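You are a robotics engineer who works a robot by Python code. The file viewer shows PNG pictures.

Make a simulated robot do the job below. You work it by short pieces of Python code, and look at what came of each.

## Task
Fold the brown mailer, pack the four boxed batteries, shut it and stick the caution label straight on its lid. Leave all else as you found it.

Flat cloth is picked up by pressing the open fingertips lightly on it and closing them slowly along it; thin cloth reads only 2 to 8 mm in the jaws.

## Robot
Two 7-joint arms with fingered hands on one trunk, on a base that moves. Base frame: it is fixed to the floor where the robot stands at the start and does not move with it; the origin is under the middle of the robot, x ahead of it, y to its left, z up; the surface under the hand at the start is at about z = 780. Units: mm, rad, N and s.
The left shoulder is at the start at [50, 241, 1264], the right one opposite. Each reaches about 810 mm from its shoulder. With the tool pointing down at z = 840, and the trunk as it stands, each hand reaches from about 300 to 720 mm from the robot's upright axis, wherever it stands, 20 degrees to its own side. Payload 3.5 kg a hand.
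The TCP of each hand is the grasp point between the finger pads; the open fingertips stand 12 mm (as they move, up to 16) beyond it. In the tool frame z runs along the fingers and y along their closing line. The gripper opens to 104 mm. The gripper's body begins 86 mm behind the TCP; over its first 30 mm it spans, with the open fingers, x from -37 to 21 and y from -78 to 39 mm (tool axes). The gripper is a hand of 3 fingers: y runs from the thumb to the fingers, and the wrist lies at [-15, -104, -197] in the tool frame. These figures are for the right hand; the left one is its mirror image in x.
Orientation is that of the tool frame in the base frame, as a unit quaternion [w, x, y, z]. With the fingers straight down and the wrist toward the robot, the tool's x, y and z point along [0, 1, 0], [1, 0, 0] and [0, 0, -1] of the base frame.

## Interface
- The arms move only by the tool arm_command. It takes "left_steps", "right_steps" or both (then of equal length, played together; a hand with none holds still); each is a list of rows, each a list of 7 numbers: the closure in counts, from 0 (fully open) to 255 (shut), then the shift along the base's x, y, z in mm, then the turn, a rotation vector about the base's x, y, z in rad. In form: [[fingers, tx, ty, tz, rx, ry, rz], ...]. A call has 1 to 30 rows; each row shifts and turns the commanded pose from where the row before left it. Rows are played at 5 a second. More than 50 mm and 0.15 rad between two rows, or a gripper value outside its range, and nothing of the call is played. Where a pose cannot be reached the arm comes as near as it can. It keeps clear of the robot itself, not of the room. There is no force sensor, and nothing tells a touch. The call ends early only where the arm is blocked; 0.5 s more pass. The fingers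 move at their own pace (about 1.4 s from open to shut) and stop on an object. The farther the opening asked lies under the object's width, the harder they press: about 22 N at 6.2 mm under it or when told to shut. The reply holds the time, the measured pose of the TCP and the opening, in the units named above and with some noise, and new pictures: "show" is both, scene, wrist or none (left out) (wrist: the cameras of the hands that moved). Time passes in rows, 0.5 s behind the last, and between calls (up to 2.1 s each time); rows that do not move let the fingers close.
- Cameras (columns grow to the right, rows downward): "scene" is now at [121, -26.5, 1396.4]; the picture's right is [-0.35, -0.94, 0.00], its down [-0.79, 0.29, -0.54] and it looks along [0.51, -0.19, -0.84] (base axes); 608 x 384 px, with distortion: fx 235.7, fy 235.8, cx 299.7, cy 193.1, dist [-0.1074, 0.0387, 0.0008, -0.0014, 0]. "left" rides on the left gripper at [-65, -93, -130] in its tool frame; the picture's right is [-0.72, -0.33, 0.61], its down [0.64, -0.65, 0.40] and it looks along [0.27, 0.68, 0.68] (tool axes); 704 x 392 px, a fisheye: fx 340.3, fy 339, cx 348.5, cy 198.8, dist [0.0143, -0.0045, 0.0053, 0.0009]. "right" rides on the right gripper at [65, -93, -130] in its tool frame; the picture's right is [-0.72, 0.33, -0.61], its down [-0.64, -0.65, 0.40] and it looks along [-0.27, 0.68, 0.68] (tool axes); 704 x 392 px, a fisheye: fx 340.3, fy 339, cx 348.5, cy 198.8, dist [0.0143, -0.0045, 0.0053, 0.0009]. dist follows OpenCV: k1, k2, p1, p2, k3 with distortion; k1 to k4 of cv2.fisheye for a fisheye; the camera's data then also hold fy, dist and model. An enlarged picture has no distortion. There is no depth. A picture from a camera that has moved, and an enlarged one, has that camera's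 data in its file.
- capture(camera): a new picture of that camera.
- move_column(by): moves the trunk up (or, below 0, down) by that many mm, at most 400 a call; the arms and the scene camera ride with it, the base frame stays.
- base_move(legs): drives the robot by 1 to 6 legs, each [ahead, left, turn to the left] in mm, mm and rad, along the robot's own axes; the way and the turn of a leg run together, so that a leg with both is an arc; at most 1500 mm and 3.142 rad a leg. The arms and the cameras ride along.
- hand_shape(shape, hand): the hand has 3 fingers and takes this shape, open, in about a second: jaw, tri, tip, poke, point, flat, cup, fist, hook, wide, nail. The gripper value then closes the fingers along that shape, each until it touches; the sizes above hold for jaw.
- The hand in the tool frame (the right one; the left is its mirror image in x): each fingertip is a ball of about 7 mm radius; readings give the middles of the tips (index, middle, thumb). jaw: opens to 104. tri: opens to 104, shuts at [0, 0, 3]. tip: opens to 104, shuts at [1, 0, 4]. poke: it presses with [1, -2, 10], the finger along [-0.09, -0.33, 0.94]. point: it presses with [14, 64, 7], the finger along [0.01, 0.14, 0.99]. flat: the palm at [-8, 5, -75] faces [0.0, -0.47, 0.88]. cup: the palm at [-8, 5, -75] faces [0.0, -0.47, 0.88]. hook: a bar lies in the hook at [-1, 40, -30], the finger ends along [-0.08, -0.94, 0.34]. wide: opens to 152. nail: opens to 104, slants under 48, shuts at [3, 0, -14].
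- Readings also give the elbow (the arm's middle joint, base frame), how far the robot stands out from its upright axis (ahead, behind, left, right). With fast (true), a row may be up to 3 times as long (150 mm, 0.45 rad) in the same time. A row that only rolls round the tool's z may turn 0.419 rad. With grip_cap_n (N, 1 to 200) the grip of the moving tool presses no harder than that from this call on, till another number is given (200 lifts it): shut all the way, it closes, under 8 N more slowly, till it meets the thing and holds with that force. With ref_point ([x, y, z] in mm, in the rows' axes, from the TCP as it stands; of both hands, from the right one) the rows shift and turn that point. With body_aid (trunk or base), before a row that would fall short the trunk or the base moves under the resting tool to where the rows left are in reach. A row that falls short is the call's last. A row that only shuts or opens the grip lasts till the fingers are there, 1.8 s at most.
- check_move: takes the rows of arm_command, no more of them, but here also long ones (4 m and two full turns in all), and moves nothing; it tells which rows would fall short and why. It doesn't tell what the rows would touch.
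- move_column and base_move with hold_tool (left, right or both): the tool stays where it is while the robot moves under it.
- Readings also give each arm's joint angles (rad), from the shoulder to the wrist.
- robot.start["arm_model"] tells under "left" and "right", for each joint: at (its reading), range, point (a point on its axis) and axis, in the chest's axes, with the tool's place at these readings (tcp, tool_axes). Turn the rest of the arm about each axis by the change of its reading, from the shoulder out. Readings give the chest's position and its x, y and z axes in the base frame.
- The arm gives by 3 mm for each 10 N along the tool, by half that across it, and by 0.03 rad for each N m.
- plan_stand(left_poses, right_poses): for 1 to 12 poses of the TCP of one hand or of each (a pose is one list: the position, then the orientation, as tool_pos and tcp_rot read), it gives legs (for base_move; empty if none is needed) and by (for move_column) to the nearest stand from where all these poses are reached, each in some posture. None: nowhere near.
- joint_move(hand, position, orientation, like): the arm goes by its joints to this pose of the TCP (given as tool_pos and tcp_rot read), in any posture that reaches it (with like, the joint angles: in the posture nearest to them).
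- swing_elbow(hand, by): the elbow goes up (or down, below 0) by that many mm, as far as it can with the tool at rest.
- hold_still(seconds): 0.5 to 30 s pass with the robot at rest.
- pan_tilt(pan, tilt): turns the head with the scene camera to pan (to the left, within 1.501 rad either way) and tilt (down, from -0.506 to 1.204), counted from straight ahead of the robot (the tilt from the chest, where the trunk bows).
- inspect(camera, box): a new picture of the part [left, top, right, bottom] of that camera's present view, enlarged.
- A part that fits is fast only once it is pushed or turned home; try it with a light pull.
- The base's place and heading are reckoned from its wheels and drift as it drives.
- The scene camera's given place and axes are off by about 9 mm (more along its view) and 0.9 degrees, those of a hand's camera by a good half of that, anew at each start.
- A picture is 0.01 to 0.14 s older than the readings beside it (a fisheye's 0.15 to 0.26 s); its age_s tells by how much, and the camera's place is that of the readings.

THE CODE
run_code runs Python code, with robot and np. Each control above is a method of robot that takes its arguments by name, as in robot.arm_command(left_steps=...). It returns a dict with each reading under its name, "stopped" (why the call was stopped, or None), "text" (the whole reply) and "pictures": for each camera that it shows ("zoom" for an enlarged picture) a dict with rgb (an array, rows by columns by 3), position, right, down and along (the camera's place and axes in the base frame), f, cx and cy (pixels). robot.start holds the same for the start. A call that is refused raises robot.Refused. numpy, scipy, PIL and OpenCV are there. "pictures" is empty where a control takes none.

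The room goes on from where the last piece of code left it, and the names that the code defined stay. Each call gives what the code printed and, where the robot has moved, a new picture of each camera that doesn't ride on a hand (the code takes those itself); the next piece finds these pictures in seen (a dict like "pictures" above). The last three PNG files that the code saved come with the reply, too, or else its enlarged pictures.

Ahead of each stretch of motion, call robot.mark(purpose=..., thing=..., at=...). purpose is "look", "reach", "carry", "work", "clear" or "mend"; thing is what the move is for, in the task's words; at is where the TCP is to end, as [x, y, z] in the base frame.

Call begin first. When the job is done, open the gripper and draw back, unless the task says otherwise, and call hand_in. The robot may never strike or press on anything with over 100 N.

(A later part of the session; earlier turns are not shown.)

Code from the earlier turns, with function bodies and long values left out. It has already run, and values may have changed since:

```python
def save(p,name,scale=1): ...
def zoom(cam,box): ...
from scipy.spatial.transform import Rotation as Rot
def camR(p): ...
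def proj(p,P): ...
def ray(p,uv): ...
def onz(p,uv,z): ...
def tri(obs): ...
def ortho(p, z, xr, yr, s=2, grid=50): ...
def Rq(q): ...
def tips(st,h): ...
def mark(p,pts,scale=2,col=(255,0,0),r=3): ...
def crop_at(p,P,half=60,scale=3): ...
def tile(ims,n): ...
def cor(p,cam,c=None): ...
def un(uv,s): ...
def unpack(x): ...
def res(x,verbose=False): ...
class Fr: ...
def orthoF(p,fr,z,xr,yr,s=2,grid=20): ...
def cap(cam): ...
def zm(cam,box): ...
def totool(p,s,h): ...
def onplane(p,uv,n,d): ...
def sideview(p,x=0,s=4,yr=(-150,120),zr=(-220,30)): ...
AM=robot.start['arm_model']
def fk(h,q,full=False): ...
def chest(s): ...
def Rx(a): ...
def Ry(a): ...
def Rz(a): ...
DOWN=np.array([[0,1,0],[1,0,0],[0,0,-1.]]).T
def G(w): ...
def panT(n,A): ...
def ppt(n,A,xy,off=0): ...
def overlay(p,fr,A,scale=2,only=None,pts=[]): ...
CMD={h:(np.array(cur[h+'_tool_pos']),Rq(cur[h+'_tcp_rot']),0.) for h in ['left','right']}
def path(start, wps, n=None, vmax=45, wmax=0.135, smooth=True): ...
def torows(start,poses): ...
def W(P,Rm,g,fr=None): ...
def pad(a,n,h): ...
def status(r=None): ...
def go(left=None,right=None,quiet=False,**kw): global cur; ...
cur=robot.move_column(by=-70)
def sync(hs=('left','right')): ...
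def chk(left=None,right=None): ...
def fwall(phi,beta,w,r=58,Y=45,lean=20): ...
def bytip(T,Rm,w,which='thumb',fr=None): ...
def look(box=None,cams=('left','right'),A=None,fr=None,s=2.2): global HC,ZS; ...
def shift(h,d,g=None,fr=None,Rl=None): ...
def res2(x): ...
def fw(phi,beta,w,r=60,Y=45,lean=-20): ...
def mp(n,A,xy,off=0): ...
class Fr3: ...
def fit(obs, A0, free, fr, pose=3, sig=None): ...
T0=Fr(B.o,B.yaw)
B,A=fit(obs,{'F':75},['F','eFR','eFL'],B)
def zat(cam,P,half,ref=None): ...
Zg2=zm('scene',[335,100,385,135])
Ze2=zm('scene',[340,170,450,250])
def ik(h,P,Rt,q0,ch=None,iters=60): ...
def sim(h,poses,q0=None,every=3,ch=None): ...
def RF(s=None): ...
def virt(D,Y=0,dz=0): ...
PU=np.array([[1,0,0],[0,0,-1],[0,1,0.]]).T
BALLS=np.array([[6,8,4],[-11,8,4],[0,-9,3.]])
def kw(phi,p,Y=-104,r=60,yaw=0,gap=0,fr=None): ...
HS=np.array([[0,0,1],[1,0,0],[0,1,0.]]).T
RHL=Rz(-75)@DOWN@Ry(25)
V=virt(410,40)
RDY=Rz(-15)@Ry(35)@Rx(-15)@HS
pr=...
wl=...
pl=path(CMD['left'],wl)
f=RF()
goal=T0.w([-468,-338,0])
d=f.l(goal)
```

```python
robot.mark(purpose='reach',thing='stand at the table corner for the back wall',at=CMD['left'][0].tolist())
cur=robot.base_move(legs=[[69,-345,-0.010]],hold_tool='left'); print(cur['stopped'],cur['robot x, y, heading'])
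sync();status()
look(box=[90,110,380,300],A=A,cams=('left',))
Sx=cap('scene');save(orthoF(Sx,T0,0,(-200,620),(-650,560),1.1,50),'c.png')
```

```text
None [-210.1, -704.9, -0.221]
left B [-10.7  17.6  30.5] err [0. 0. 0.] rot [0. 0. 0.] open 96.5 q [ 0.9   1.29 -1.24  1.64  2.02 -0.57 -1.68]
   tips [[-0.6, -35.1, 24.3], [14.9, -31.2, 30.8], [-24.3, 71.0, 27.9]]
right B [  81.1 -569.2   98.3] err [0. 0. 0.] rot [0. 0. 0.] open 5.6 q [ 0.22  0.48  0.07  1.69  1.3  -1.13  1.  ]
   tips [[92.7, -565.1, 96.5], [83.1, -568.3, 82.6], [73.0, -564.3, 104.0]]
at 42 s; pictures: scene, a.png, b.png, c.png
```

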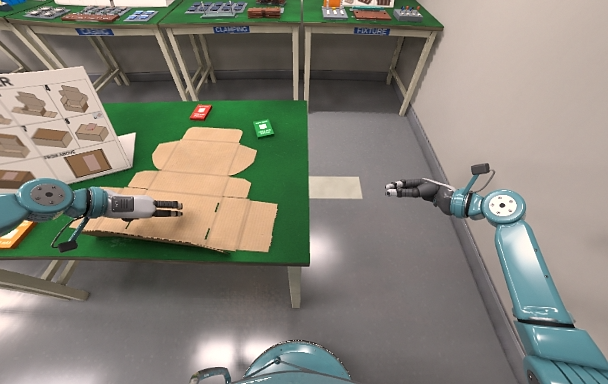

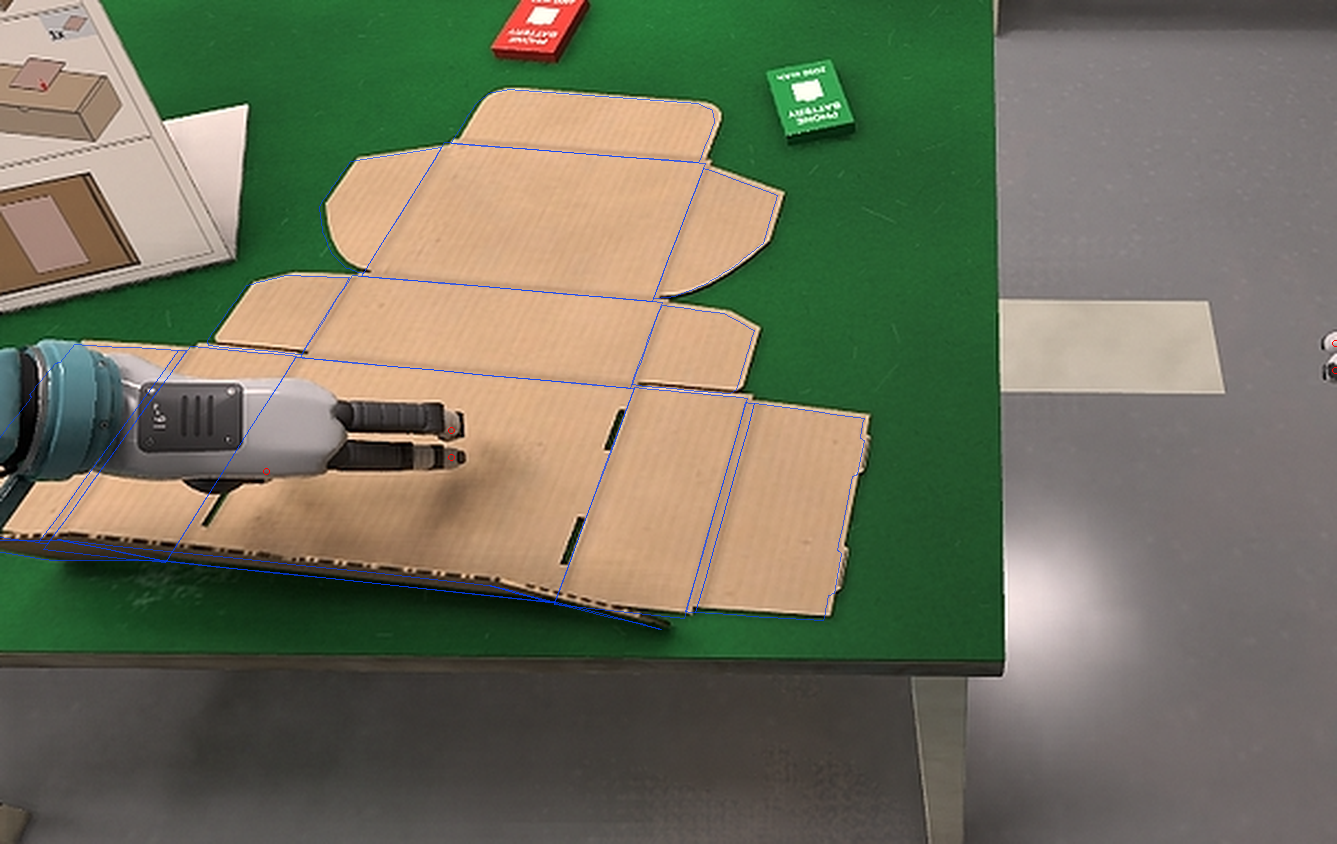

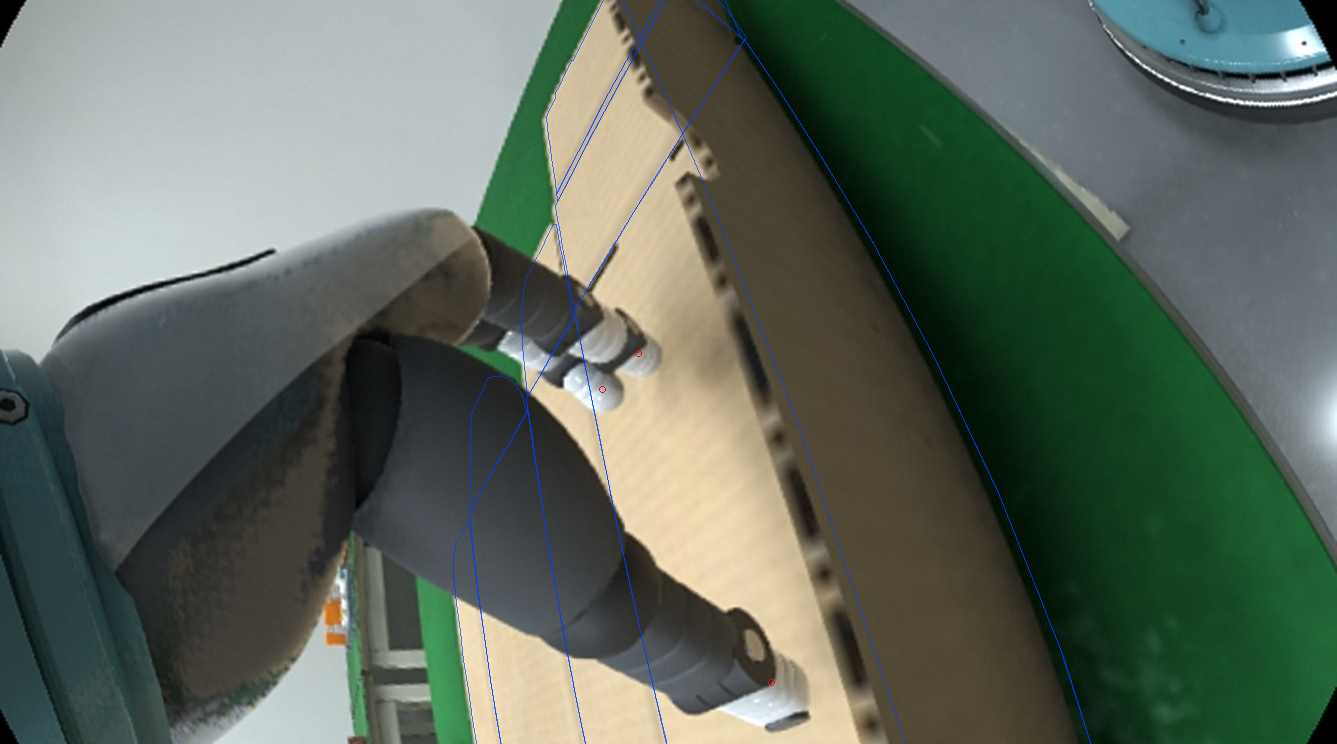

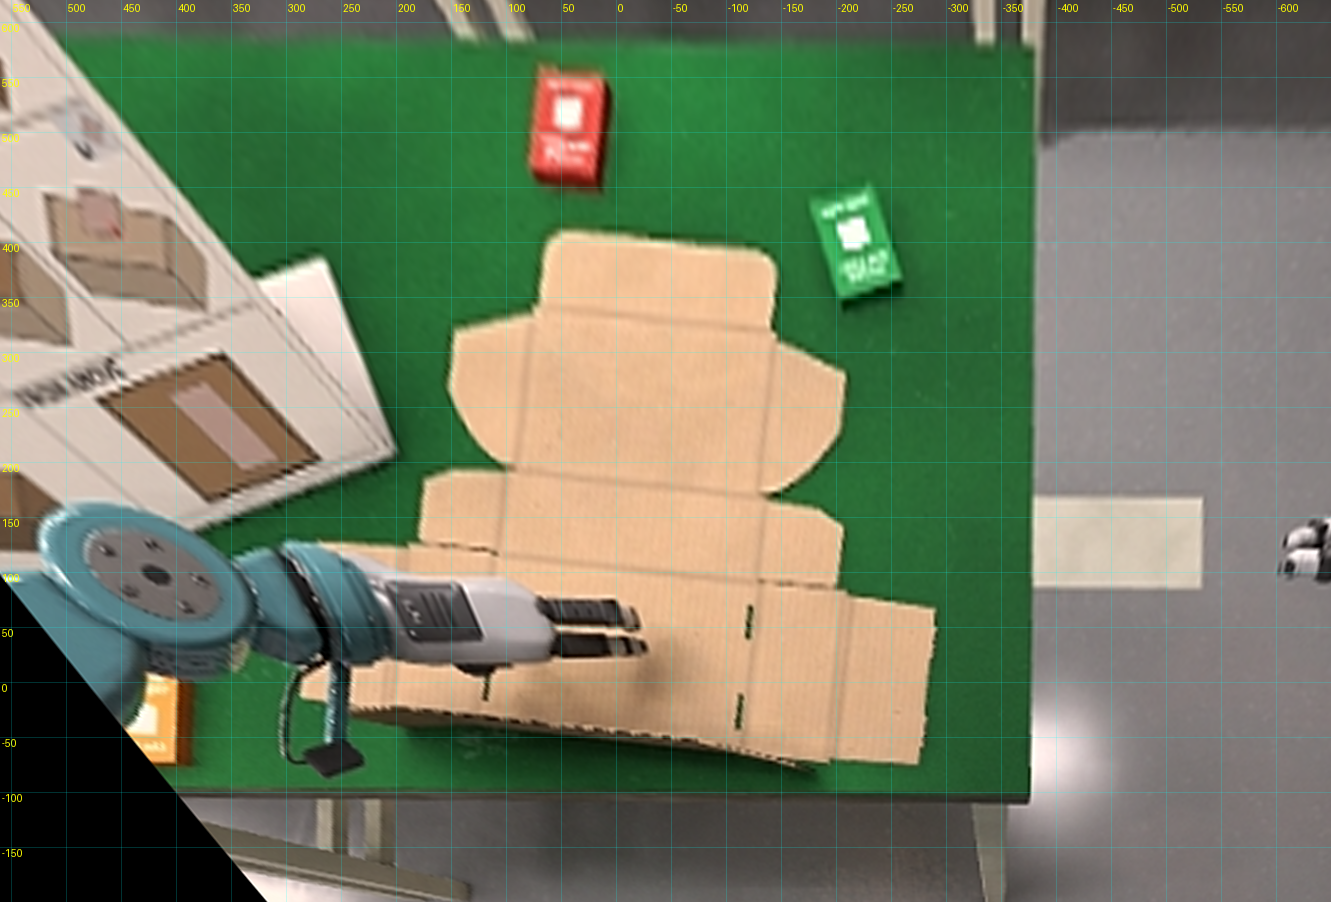

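```python
obs=[(ZS,2.2,'iR',(-71.5,-283),(831,615)),(ZS,2.2,'iR',(71.5,-283),(871,414)),(ZS,2.2,'dL',(274.5,179),(357,157)),(ZS,2.2,'dR',(274.5,-179),(785,191)),(ZS,2.2,'lid',(305,-111.5),(711,162)),(ZS,2.2,'base',(-41,-115.5),(573,541)),(ZS,2.2,'eKL',(137,192),(252,283))]
B,A=fit(obs,A,[],B)
Pc,Rc_,g=shift('left',[0,0,0],Rl=Rx(-1.4))
hold_l=(B.l(Pc)*[1,1,0]+[0,0,30.5-15.6-3],B.R.T@Rc_)
def held(fr,dz=0): return W(hold_l[0]+[0,0,dz],hold_l[1],G(95),fr)
def Tf(x,y,deg): return Fr3(T0.w([x,y,0]),T0.yaw+np.radians(deg))
robot.mark(purpose='carry',thing='brown mailer (slide it to the table corner)',at=held(Tf(-55,-298,-0.4))[0].tolist())
pl=path(CMD['left'],[held(B,5),held(B)],vmax=8,wmax=0.1)
B1=Tf(-48,-25,-1)
pl+=path(pl[-1],[held(B1)],vmax=14)
r=go(pl)
look(box=[90,110,380,300],A=A,fr=B1,cams=())
```

```text
res [0.2 0.5 1.7 1.9 1.3 0.5 1.4]
pose in T [25.2 -3.5  0. ] yaw -6.1 pitch,roll [0. 0.] {'F': 73.7, 'eFR': -7.3, 'eFL': -5.5}
left B [-87.   -8.8  13.4] err [-0.5  0.3  1.5] rot [-0.2 -0.2 -0. ] open 94.0 q [ 0.75  1.44 -1.32  1.93  1.85 -0.27 -1.46]
   tips [[-72.7, -61.7, 7.6], [-57.3, -55.1, 15.2], [-104.3, 43.6, 9.9]]
right B [  77.4 -565.7   98.3] err [-0.  -0.2  0. ] rot [0. 0. 0.] open 5.6 q [ 0.22  0.48  0.07  1.69  1.3  -1.13  1.  ]
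   tips [[89.0, -561.6, 96.5], [79.4, -564.8, 82.6], [69.3, -560.9, 104.0]]
at 44 s; pictures: scene, a.png
```

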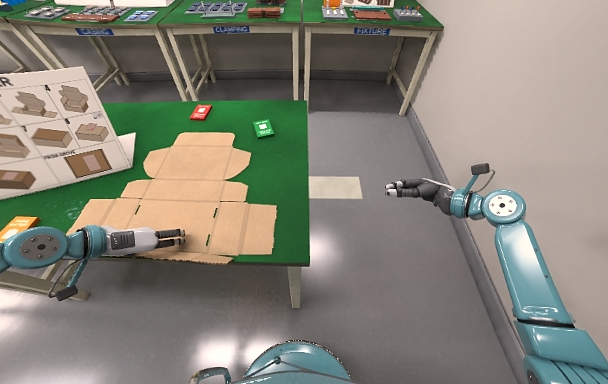

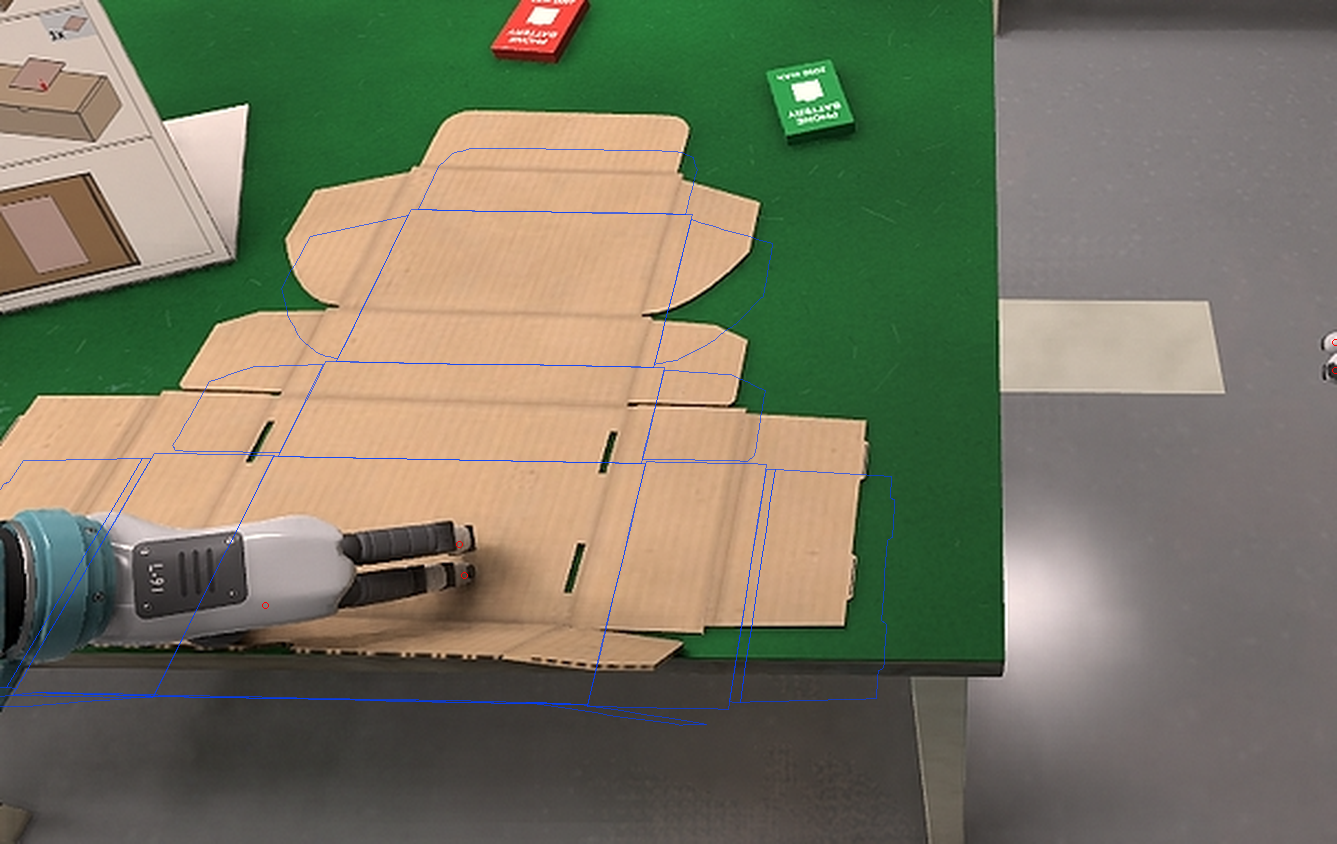

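```python
obs=[(ZS,2.2,'iR',(-71.5,-283),(845,625)),(ZS,2.2,'iR',(71.5,-283),(866,421)),(ZS,2.2,'dL',(274.5,179),(315,190)),(ZS,2.2,'dR',(274.5,-179),(760,202)),(ZS,2.2,'iL',(71.5,283),(38,397)),(ZS,2.2,'base',(-41,-115.5),(575,568)),(ZS,2.2,'F',(-155,-119),(503,657)),(ZS,2.2,'eFR',(-137,-192),(654,667))]
B,A=fit(obs,A,['F','eFR'],B)
look(box=[60,170,300,320],A=A,cams=('left',));status()
```

```text
res [0.2 0.6 1.7 1.1 0.7 0.3 1.2 0.2]
pose in T [-1.4 -5.6  0. ] yaw -1.8 pitch,roll [0. 0.] {'F': 57.5, 'eFR': -5.6, 'eFL': -5.5}
left B [-61.    0.6  13.4] err [-0.4  0.4  1.5] rot [-0.2 -0.2 -0. ] open 94.0 q [ 0.75  1.44 -1.32  1.93  1.85 -0.27 -1.46]
   tips [[-50.7, -53.2, 7.6], [-34.8, -47.8, 15.2], [-74.2, 54.2, 9.9]]
right B [  61.1 -567.1   98.3] err [-0.  -0.2  0. ] rot [0. 0. 0.] open 5.6 q [ 0.22  0.48  0.07  1.69  1.3  -1.13  1.  ]
   tips [[73.0, -563.9, 96.5], [63.2, -566.4, 82.6], [53.3, -561.6, 104.0]]
at 44 s; pictures: a.png, b.png
```

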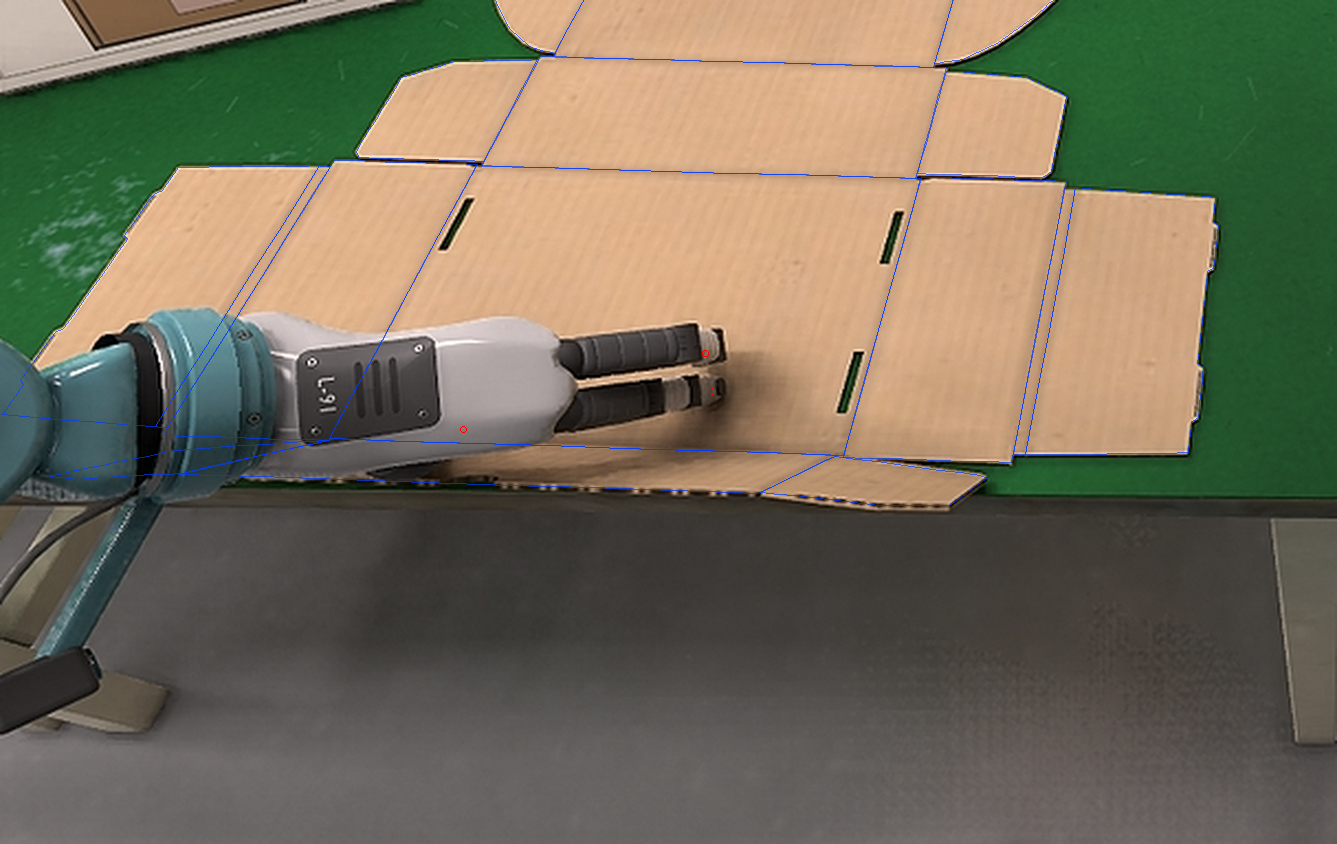

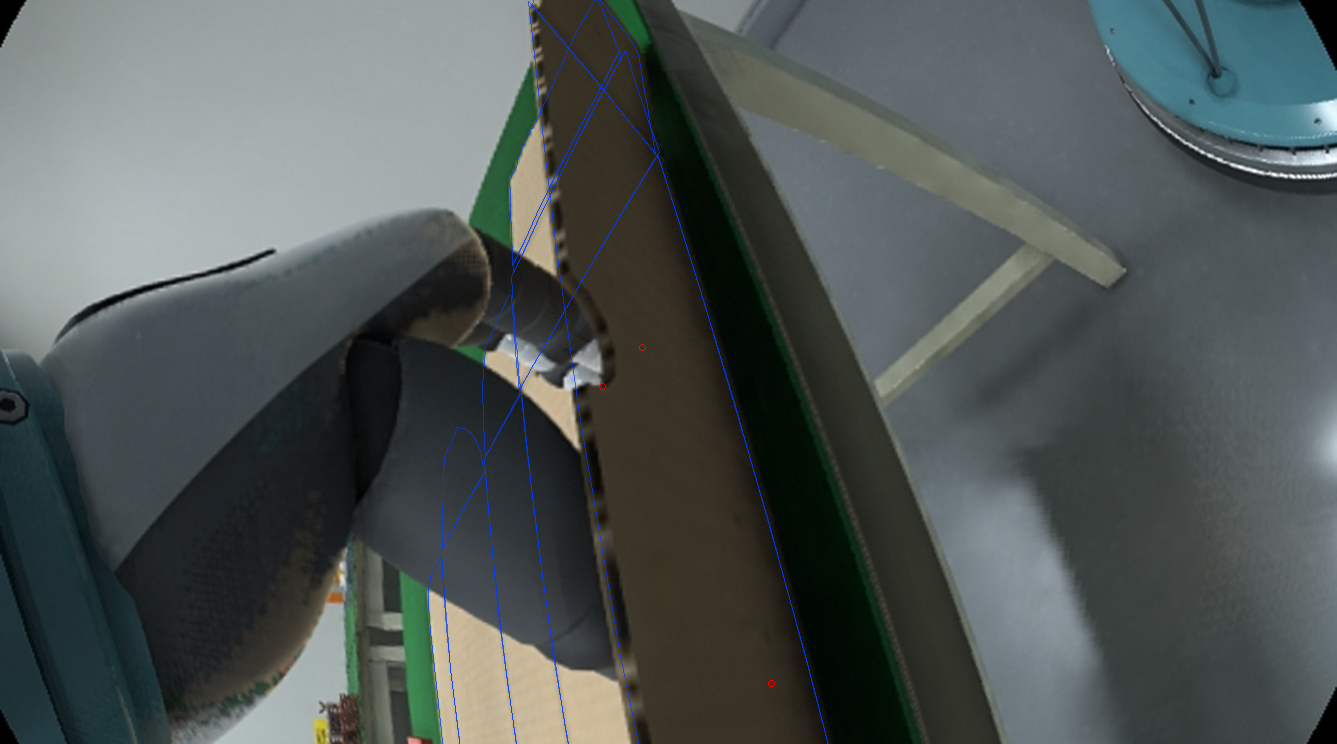

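```python
BT=Tf(-55,-298,-0.4);B1=Tf(-50,-25,-1)
def pinchF(phi,beta,w,Y,lean,r=56,fr=None,up=0):
    Rm=Ry(-beta)@DOWN@Ry(lean); p=np.radians(phi)
    c=np.array([-77.5,Y,1.2])+(r+up)*np.array([-np.cos(p),0,np.sin(p)])
    return bytip(c,Rm,w,'mid',fr)
for lean,beta in [(35,5),(50,5),(60,10)]:
    print('right',lean,beta)
    pr=path(CMD['right'],[W([-90,-200,150],Ry(-beta)@DOWN@Ry(lean),G(45)),pinchF(72,beta,45,-85,lean),pinchF(72,beta,0,-85,lean,fr=B1),pinchF(72,beta,0,-85,lean,fr=BT)])
    chk(right=pr)
for lean,beta in [(-20,5),(-35,5),(-50,5)]:
    print('left',lean,beta)
    pl=path(CMD['left'],[shift('left',[15,0,100]),pinchF(72,beta,45,60,lean,up=50),pinchF(72,beta,45,60,lean),pinchF(72,beta,0,60,lean,fr=B1),pinchF(72,beta,0,60,lean,fr=BT)])
    chk(pl)
```

```text
right 35 5
30 rows: ["right hand would fall short: row 22, 23, 24, 25, 26, 27, 28, 29, 30 (row 22: the arm would meet the robot's body; short by 3.0 mm and 0.0 rad; another posture of the arm reaches the last pose; with body_aid the robot looks for a place from which the rows are in reach)"]
right 50 5
30 rows: ["right hand would fall short: row 23, 24, 25, 26, 27, 28, 29, 30 (row 23: the arm would meet the robot's body; short by 4.0 mm and 0.0 rad; another posture of the arm reaches the last pose; with body_aid the robot looks for a place from which the rows are in reach)"]
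right 60 10
30 rows: ["right hand would fall short: row 26, 27, 28, 29, 30 (row 26: the arm would meet the robot's body; short by 11.0 mm and 0.0 rad; another posture of the arm reaches the last pose; with body_aid the robot looks for a place from which the rows are in reach)"]
left -20 5
33 rows: ['left hand would fall short: row 27, 28, 29, 30 (row 27: joint 4 at its end (1 is at the shoulder); short by 5.0 mm and 0.0 rad; the last pose is in reach with the trunk moved by 50.0 mm; with body_aid the robot looks for a place from which the rows are in reach)']
left -35 5
34 rows: ['every row is in reach']
left -50 5
36 rows: ['left hand would fall short: row 19, 20, 21, 22, 23, 24, 25, 26, 27, 28, 29, 30 (row 19: joint 3, 5 at its end (1 is at the shoulder); short by 36.0 mm and 0.0 rad; another posture of the arm reaches the last pose; with body_aid the robot looks for a place from which the rows are in reach)']
at 44 s; pictures: scene
```

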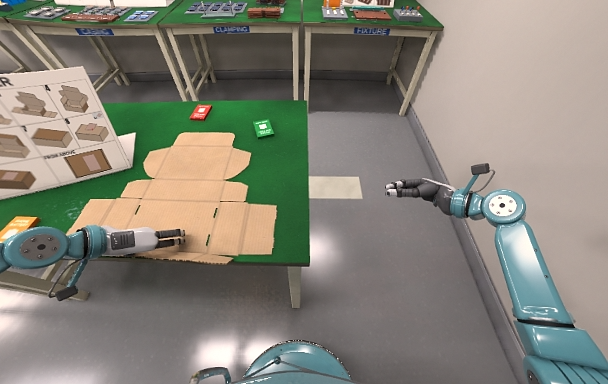

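```python
wl=[shift('left',[12,0,35],G(90)),W([-55,25,115],Rz(-55)@DOWN@Ry(10),G(70)),pinchF(70,8,50,60,-30,up=50),pinchF(68,8,46,60,-35)]
pl=path(CMD['left'],wl); chk(pl)
robot.mark(purpose='mend',thing='front wall of the mailer (pinch it, as the fingertips slipped)',at=pl[-1][0].tolist())
r=go(pl)
A['F']=68
look(box=[60,170,300,320],A=A,cams=('left',))
```

```text
14 rows: ['every row is in reach']
left B [-99.   62.1  54.7] err [-0.2  0.3 -0.9] rot [ 0.3 -0.2 -0. ] open 45.7 q [ 2.83  2.53 -2.56  1.79  1.57 -1.12 -0.35]
   tips [[-69.7, 55.0, 59.6], [-67.8, 68.6, 49.3], [-128.9, 60.5, 47.7]]
right B [  60.9 -567.    98.6] err [-0.3 -0.2  0.3] rot [0. 0. 0.] open 5.6 q [ 0.22  0.49  0.07  1.69  1.3  -1.13  1.  ]
   tips [[72.8, -563.8, 96.8], [62.9, -566.3, 82.9], [53.1, -561.6, 104.3]]
at 49 s; pictures: scene, a.png, b.png
```

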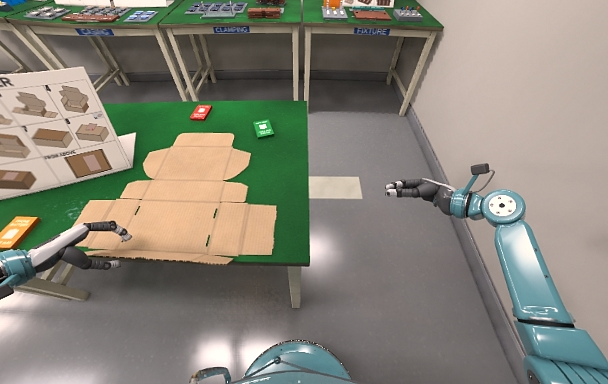

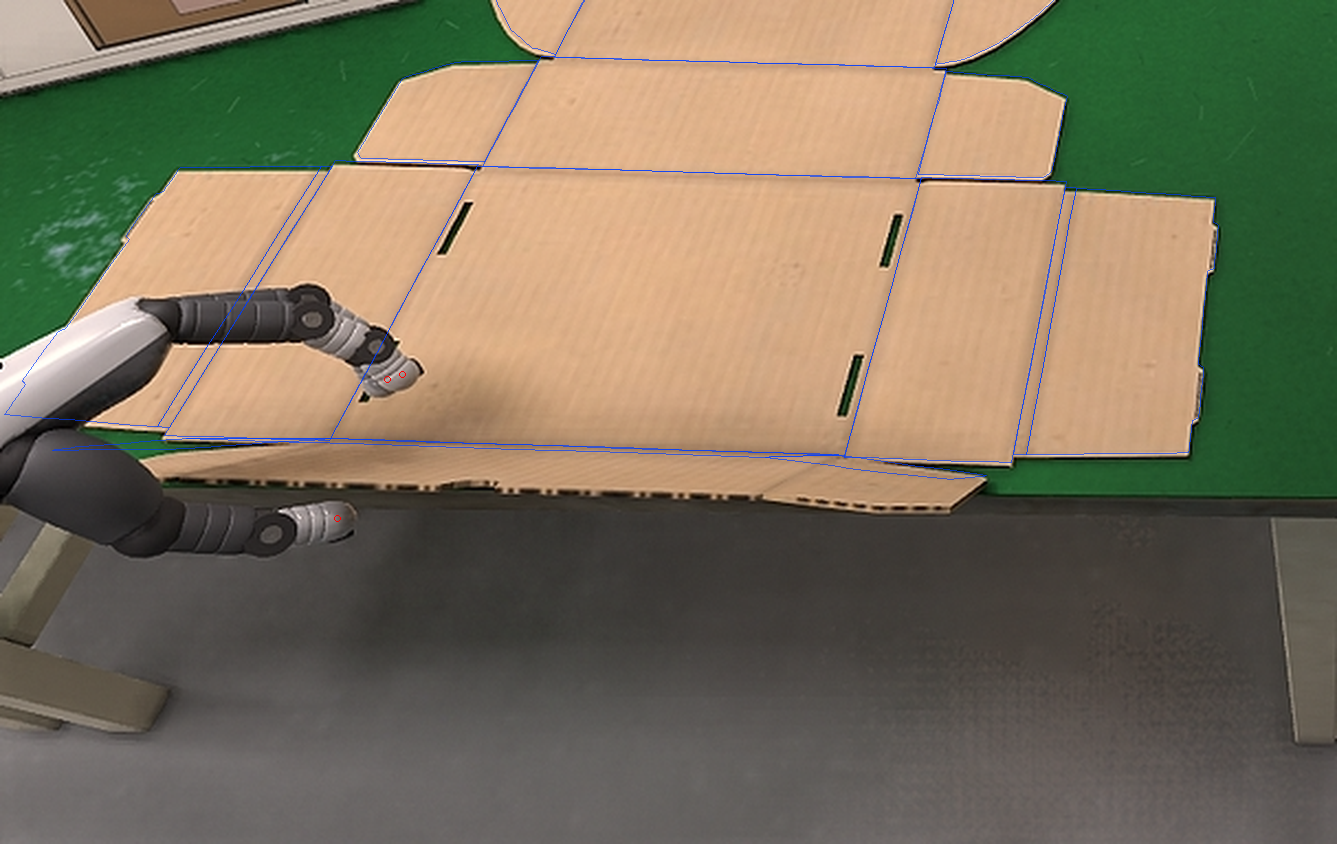

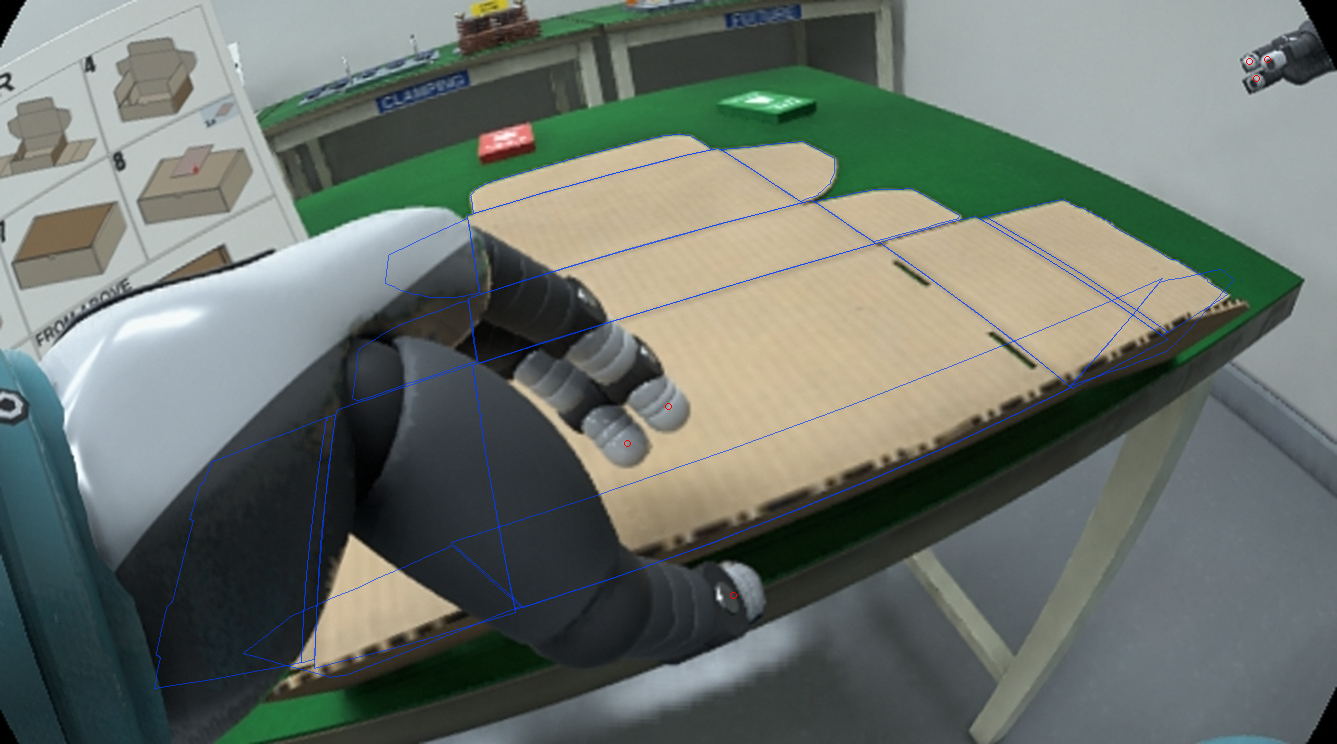

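```python
p0=pinchF(64,10,0,60,-35)
pl=path(CMD['left'],[p0],n=5)
wl=[pinchF(64,10,0,60,-35,fr=Tf(-40,-15,-1),up=1),pinchF(64,10,0,60,-35,fr=Tf(-62,-70,-0.5),up=1),pinchF(64,10,0,60,-35,fr=Tf(-62,-160,-0.4),up=1)]
pl2=path(pl[-1],wl,vmax=22)
pl3=path(pl2[-1],[pinchF(64,10,0,60,-35,fr=BT,up=1)],vmax=22)
chk(pl+pl2+pl3)
robot.mark(purpose='carry',thing='brown mailer (slide it to the table corner)',at=pl3[-1][0].tolist())
r=go(pl+[pl[-1]]+pl2)
look(box=[110,120,400,310],A=A,fr=Tf(-62,-160,-0.4),cams=('left',))
```

```text
21 rows: ['left hand would fall short: row 10, 11, 12, 13, 14, 15, 16, 17, 18, 19, 20, 21 (row 10: joint 2, 3 at its end (1 is at the shoulder); short by 12.0 mm and 0.0 rad; another posture of the arm reaches the last pose; with body_aid the robot looks for a place from which the rows are in reach)']
left B [-162.     1.7   58.3] err [-1.9 98.7  3.4] rot [-0.1 -0.6  0.2] open 2.1 q [ 2.43  2.56 -2.56  2.1   1.66 -0.8  -0.36]
   tips [[-159.1, -4.7, 59.1], [-152.9, 8.9, 50.5], [-171.2, 0.7, 54.8]]
right B [  61.  -566.9   98.3] err [-0.1 -0.   0. ] rot [0. 0. 0.] open 5.6 q [ 0.22  0.48  0.07  1.68  1.3  -1.13  1.  ]
   tips [[72.9, -563.7, 96.5], [63.1, -566.2, 82.6], [53.3, -561.4, 104.0]]
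at 52 s; pictures: scene, a.png, b.png
```

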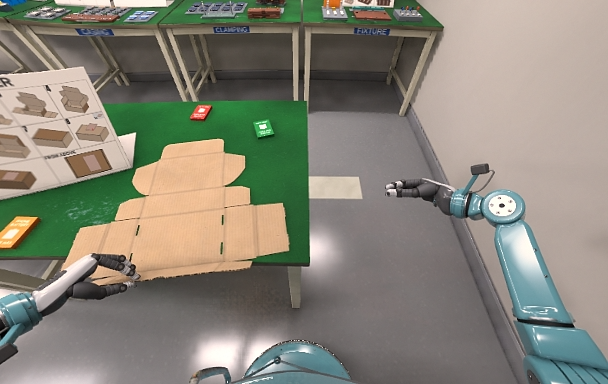

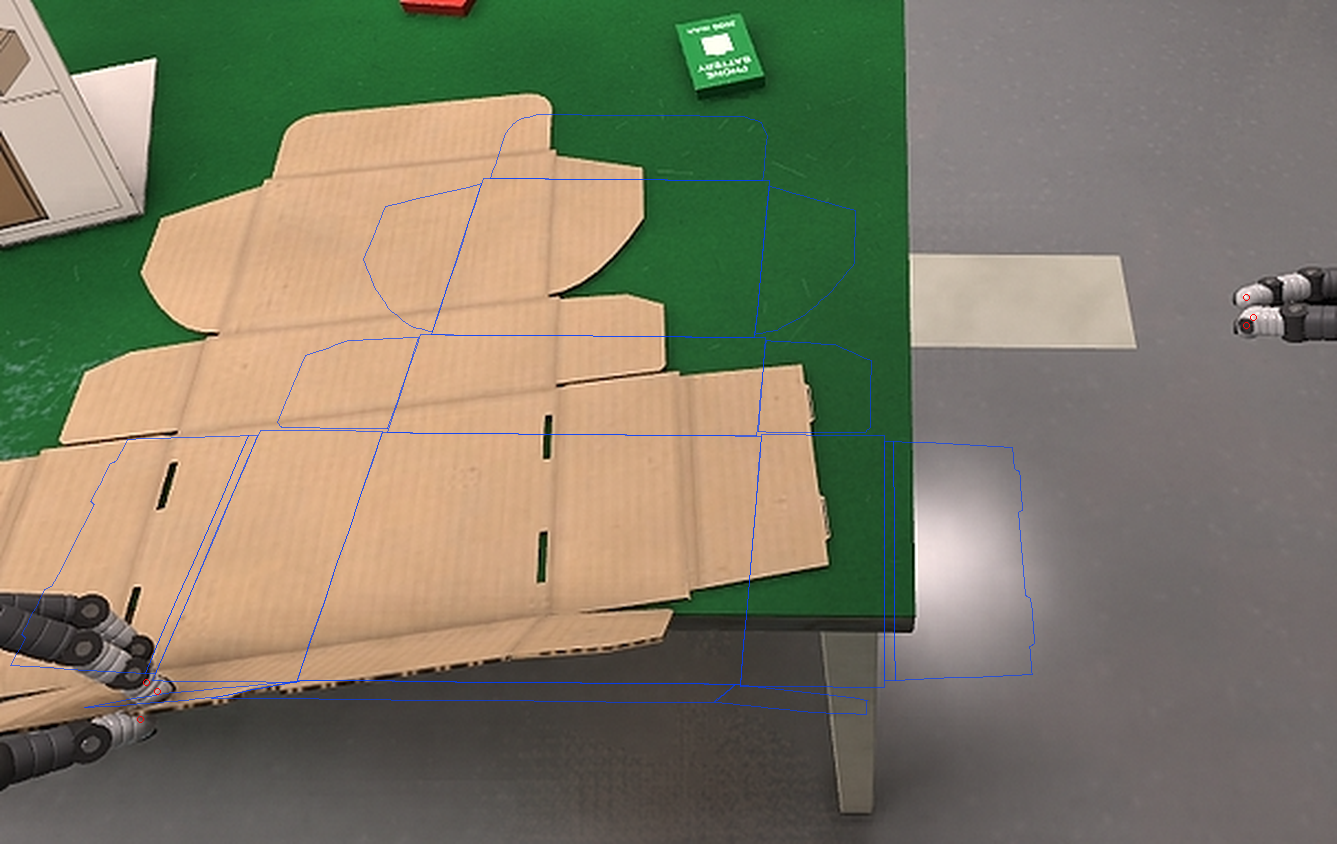

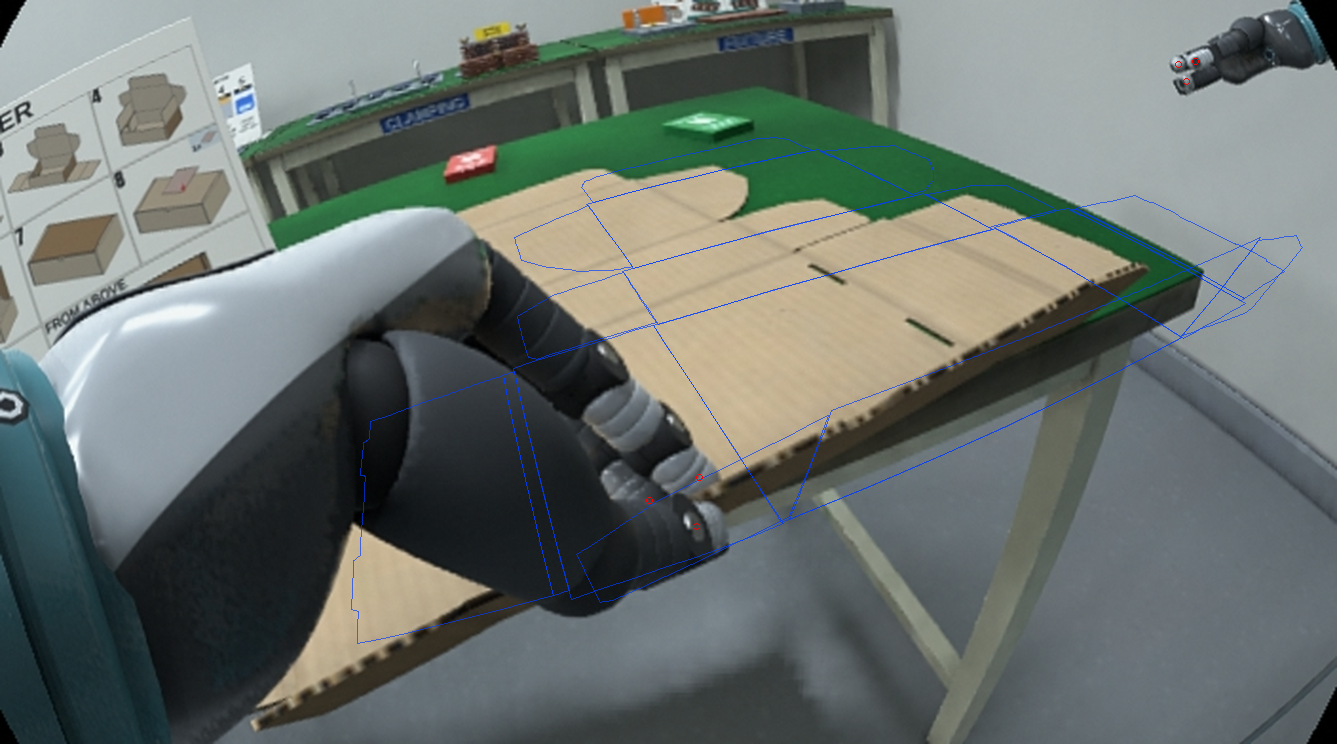

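```python
print(r['text'])
obs=[(ZS,2.2,'iR',(-71.5,-283),(829,565)),(ZS,2.2,'iR',(71.5,-283),(801,365)),(ZS,2.2,'dL',(274.5,179),(162,217)),(ZS,2.2,'dR',(274.5,-179),(643,167)),(ZS,2.2,'base',(41,115.5),(167,486)),(ZS,2.2,'base',(-41,-115.5),(542,557)),(ZS,2.2,'F',(-155,-119),(512,656))]
B,A=fit(obs,A,['F'],B)
sync(('left',));status()
def chk(left=None,right=None,quiet=False):
    n=max(len(left or []),len(right or []))
    PL={h:pad(list(p),n,h) for h,p in [('left',left),('right',right)] if p}
    idx=list(range(n)) if n<=30 else sorted(set(np.linspace(0,n-1,30).round().astype(int)))
    r=robot.check_move(**{h+'_steps':torows(CMD[h],[p[i] for i in idx]) for h,p in PL.items()})
    ok='every row is in reach' in r['text']
    if not(ok and quiet): print(n,'rows:',[l for l in r['text'].split('\n') if 'fingertips at' not in l])
    return ok
_go=go
def go(left=None,right=None,force=False,**kw):
    if not force: assert chk(left,right,True),'not in reach; nothing moved'
    return _go(left,right,**kw)
pl=path(CMD['left'],[shift('left',[-2,0,0],G(40))],n=4)
pl+=path(pl[-1],[shift('left',[-22,12,60],G(45)),shift('left',[-25,20,115],G(45))],vmax=30)
chk(pl)
hov=pinchF(64,10,46,50,-30,up=100)
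for q0 in [[0.2,0.6,-0.6,2.1,-0.3,-1.0,1.0],[0.4,0.9,-1,2.1,0.3,-1.0,1.0],[0,0.5,-0.3,2.1,-0.3,-1.0,1.0]]: print(ik('left',hov[0],hov[1],q0))
```

```text
time_s: 52.0
left_tool_pos: [162.8, -433.0, 838.3]
left_tcp_rot: [0.256, 0.759, 0.57, -0.18]
left_opening: 2.1
left_shape: jaw
left_fingertips: [[-5.5, 2.9, 3.5], [11.1, 7.7, 3.7], [0.4, -9.7, 1.8]]
left_joint angles: [2.431, 2.562, -2.56, 2.098, 1.656, -0.803, -0.361]
left_elbow: [-210.1, -276.1, 1016.0]
left hand out of reach, approached as far as the arm can: row 11 (row 11: joint 2, 3 at its end (1 is at the shoulder); short by 12.0 mm and 0.0 rad)
right_tool_pos: [236.7, -1039.3, 878.3]
right_tcp_rot: [-0.504, 0.742, 0.236, 0.373]
right_opening: 5.6
right_shape: jaw
right_fingertips: [[6.1, 9.9, 4.4], [-11.1, 10.5, 4.2], [0.6, -10.5, 3.5]]
right_joint angles: [0.225, 0.485, 0.068, 1.684, 1.297, -1.129, 0.997]
right_elbow: [-179.1, -1105.2, 934.3]
left joints allow a turn about the tool's z of: [0.349, -0.175]
trunk travel left (down, up): [-289.0, 465.0]
robot x, y, heading: [-210.0, -704.9, -0.221]
stands out: [546.0, 240.0, 534.0, 457.0]
chest position: [-163.6, -714.4, 1196.3]
chest axes: [[0.9661, -0.2202, -0.135], [0.2222, 0.975, -0.0002], [0.1317, -0.0298, 0.9908]]
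head pan, tilt: [-0.002, 0.948]
res [0.4 0.8 1.6 1.6 1.4 0.6 2.3]
pose in T [-43.8 -38.2   0. ] yaw 8.7 pitch,roll [0. 0.] {'F': 55.8, 'eFR': -5.6, 'eFL': -5.5}
left B [-112.1   57.    58.3] err [0. 0. 0.] rot [0. 0. 0.] open 2.1 q [ 2.43  2.56 -2.56  2.1   1.66 -0.8  -0.36]
   tips [[-110.4, 50.2, 59.1], [-101.9, 62.5, 50.5], [-121.4, 57.8, 54.8]]
right B [   3.6 -542.7   98.3] err [-0.1 -0.   0. ] rot [0. 0. 0.] open 5.6 q [ 0.22  0.48  0.07  1.68  1.3  -1.13  1.  ]
   tips [[15.8, -541.7, 96.5], [5.7, -542.4, 82.6], [-3.1, -535.9, 104.0]]
9 rows: ['every row is in reach']
(array([-0.8487,  0.3853,  0.8769,  2.5133, -1.7565,  0.9297,  3.002 ]), np.float64(0.21304939310568954))
(array([ 1.0638,  2.1418, -1.895 ,  2.5133, -1.2511, -0.2177,  3.002 ]), np.float64(0.032411086580425484))
(array([-0.8321,  0.3723,  0.8792,  2.5133, -1.7583,  0.9506,  3.002 ]), np.float64(0.20758987739337384))
at 52 s; pictures: scene
```

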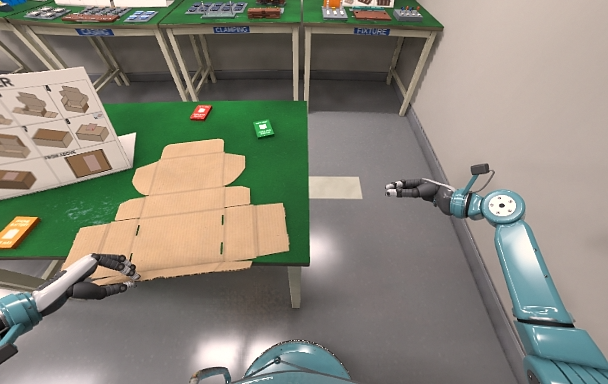

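```python
def swivel(h,P,Rt,ch=None,n=72):
    # all postures on the elbow circle, usual branch; returns list of (angle,q,margin,elbow in robot frame)
    c0,Rc=ch or chest(cur); Pc=Rc.T@(P-c0); Rr=Rc.T@Rt; sg=1 if h=='left' else -1
    Wc=Pc+Rr@np.array([15*sg,-104,-197.]); Sh=np.array(AM[h]['point'][1]); d=np.linalg.norm(Wc-Sh)
    return d
def chestz(dz):
    c0,Rc=chest(cur); f=RF()
    return (c0+f.R@np.array([-0.25*dz,0,dz]), f.R@Rot.from_rotvec([0,-0.00073*dz,0]).as_matrix()@f.R.T@Rc)
def best(h,P,Rt,ch=None,N=25,seed=0):
    rng=np.random.default_rng(seed); lim=np.array(AM[h]['range']); out=[]
    for i in range(N):
        q0=np.array([rng.uniform(-.5,1.2),rng.uniform(0.1,1.1),rng.uniform(-1.3,.5),1.7,rng.uniform(-1.5,1.5),rng.uniform(-1.6,-.3),rng.uniform(-1.5,2)])
        q,e=ik(h,P,Rt,q0,ch,40)
        if e<2e-3 and q[1]<1.35: out.append(q)
    return sorted(out,key=lambda q:abs(q[1]-0.55))
for dz in [0,60,120]:
  for lean in [-25,-45]:
    ch=chestz(dz)
    ps=[pinchF(62,12,46,50,lean,up=70),pinchF(62,12,0,50,lean),pinchF(62,12,0,50,lean,fr=Tf(-55,-170,-8)),pinchF(62,12,0,50,lean,fr=Tf(-55,-298,-8))]
    b=best('left',ps[0][0],ps[0][1],ch)
    print(dz,lean,[round(swivel('left',p[0],p[1],ch)) for p in ps],b[0].round(2) if b else None)
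    if b: sim('left',path(ps[0],ps[1:]),b[0],every=5,ch=ch)
```

```text
0 -25 [237, 292, 273, 248] [-1.01  0.54  0.72  2.51  1.14 -0.61  0.19]
0 [-0.91  0.58  0.6   2.4   1.08 -0.58  0.19] err 0.000 reach 264
5 [-0.61  0.63  0.17  2.39  0.86 -0.68  0.18] err 0.000 reach 267
8 [-0.44  0.28 -0.19  2.47  0.35 -0.91  0.27] err 0.000 reach 247
0 -45 [305, 358, 338, 296] [-0.9   0.51  0.72  2.24  1.87 -0.73 -0.33]
0 [-0.8   0.54  0.62  2.13  1.85 -0.7  -0.37] err 0.000 reach 331
5 [-0.56  0.66  0.21  2.13  1.65 -0.67 -0.32] err 0.000 reach 331
8 [-0.43  0.49 -0.12  2.28  1.   -0.63  0.12] err 0.000 reach 296
60 -25 [283, 344, 329, 308] [-0.98  0.64  0.48  2.33  0.99 -0.43  0.23]
0 [-0.86  0.67  0.37  2.21  0.97 -0.4   0.21] err 0.000 reach 313
5 [-0.55  0.68 -0.02  2.16  0.84 -0.5   0.14] err 0.000 reach 324
8 [-0.44  0.28 -0.22  2.23  0.4  -0.72  0.19] err 0.000 reach 308
60 -45 [350, 408, 392, 356] [-0.85  0.57  0.52  2.05  1.94 -0.63 -0.52]
0 [-0.73  0.57  0.43  1.93  1.94 -0.64 -0.58] err 0.000 reach 379
5 [-0.47  0.63  0.05  1.89  1.76 -0.64 -0.55] err 0.000 reach 386
8 [-0.37  0.52 -0.25  2.03  1.18 -0.47 -0.09] err 0.000 reach 356
120 -25 [335, 398, 387, 370] [-0.82  0.54  0.33  2.12  1.09 -0.44 -0.04]
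0 [-0.71  0.57  0.23  1.98  1.12 -0.39 -0.09] err 0.000 reach 367
5 [-0.47  0.56 -0.09  1.91  1.03 -0.45 -0.19] err 0.000 reach 383
8 [-0.43  0.19 -0.18  1.97  0.56 -0.6  -0.07] err 0.000 reach 369
120 -45 [400, 460, 448, 417] [-0.72  0.55  0.36  1.83  1.99 -0.63 -0.71]
0 [-0.6   0.54  0.29  1.68  2.   -0.67 -0.78] err 0.000 reach 430
5 [-0.36  0.53 -0.02  1.61  1.84 -0.7  -0.78] err 0.000 reach 443
8 [-0.32  0.44 -0.29  1.75  1.48 -0.45 -0.48] err 0.000 reach 417
at 52 s; pictures: none, as the robot has not moved
```

```python
def quat(Rm):
    q=Rot.from_matrix(Rm).as_quat(); return [q[3],q[0],q[1],q[2]]
pl=path(CMD['left'],[shift('left',[-2,0,0],G(40))],n=4)
pl+=path(pl[-1],[shift('left',[-22,12,60],G(46)),shift('left',[-25,25,120],G(46))],vmax=30)
hov=pinchF(58,14,46,50,-45,up=110)
robot.mark(purpose='mend',thing='left arm posture (shoulder at its joint ends)',at=hov[0].tolist())
r=go(pl)
like=best('left',hov[0],hov[1])[0];print(like)
try:
    cur=robot.joint_move(hand='left',position=hov[0].tolist(),orientation=quat(hov[1]),like=like.tolist())
    CMD['left']=hov; print(cur['text']); status()
except robot.Refused as e: print('REFUSED',e)
look(box=[60,140,350,330],A=A,cams=())
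```

```text
left B [-139.4   81.4  177.6] err [-2.3 -0.6 -0.7] rot [ 0.2  0.6 -0.2] open 45.3 q [ 1.89  2.39 -2.05  2.33  2.06 -0.68 -0.31]
   tips [[-111.7, 69.3, 182.7], [-107.9, 82.6, 173.3], [-169.7, 84.4, 169.6]]
right B [   3.2 -543.    98.6] err [-0.5 -0.3  0.3] rot [0. 0. 0.] open 5.6 q [ 0.22  0.49  0.07  1.69  1.3  -1.13  1.  ]
   tips [[15.4, -542.0, 96.8], [5.3, -542.7, 82.9], [-3.5, -536.2, 104.3]]
[-1.1519  0.5294  0.8174  2.3378 -1.0019  0.6089  2.6063]
time_s: 61.9
left_tool_pos: [109.7, -433.4, 923.9]
left_tcp_rot: [0.342, 0.702, 0.591, -0.201]
left_opening: 45.3
left_shape: jaw
left_fingertips: [[-6.2, 29.7, 4.4], [10.5, 29.7, 4.3], [0.0, -31.3, 3.2]]
left_joint angles: [-1.141, 0.527, 0.813, 2.334, -1.011, 0.616, 2.613]
left_elbow: [-280.3, -267.4, 1100.8]
right_tool_pos: [236.6, -1039.4, 878.4]
right_tcp_rot: [-0.504, 0.742, 0.236, 0.373]
right_opening: 5.6
right_shape: jaw
right_fingertips: [[6.1, 9.9, 4.4], [-11.1, 10.5, 4.2], [0.6, -10.5, 3.5]]
right_joint angles: [0.225, 0.485, 0.068, 1.684, 1.297, -1.129, 0.997]
right_elbow: [-179.0, -1105.5, 931.1]
trunk travel left (down, up): [-289.0, 465.0]
robot x, y, heading: [-210.0, -705.0, -0.221]
stands out: [546.0, 240.0, 521.0, 457.0]
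chest position: [-163.4, -715.3, 1196.6]
chest axes: [[0.9661, -0.2202, -0.135], [0.2223, 0.975, 0.0], [0.1316, -0.03, 0.9908]]
head pan, tilt: [-0.002, 0.948]
left B [-165.1   53.   143.9] err [ 0.9  0.9 -0.1] rot [-0.1 -0.  -0. ] open 45.3 q [-1.14  0.53  0.81  2.33 -1.01  0.62  2.61]
   tips [[-136.6, 45.5, 152.4], [-133.7, 57.3, 141.0], [-194.9, 50.7, 134.1]]
right B [   3.5 -542.8   98.4] err [-0.2 -0.1  0.1] rot [0. 0. 0.] open 5.6 q [ 0.22  0.48  0.07  1.68  1.3  -1.13  1.  ]
   tips [[15.7, -541.8, 96.6], [5.6, -542.5, 82.7], [-3.2, -536.0, 104.1]]
at 62 s; pictures: scene, a.png
```

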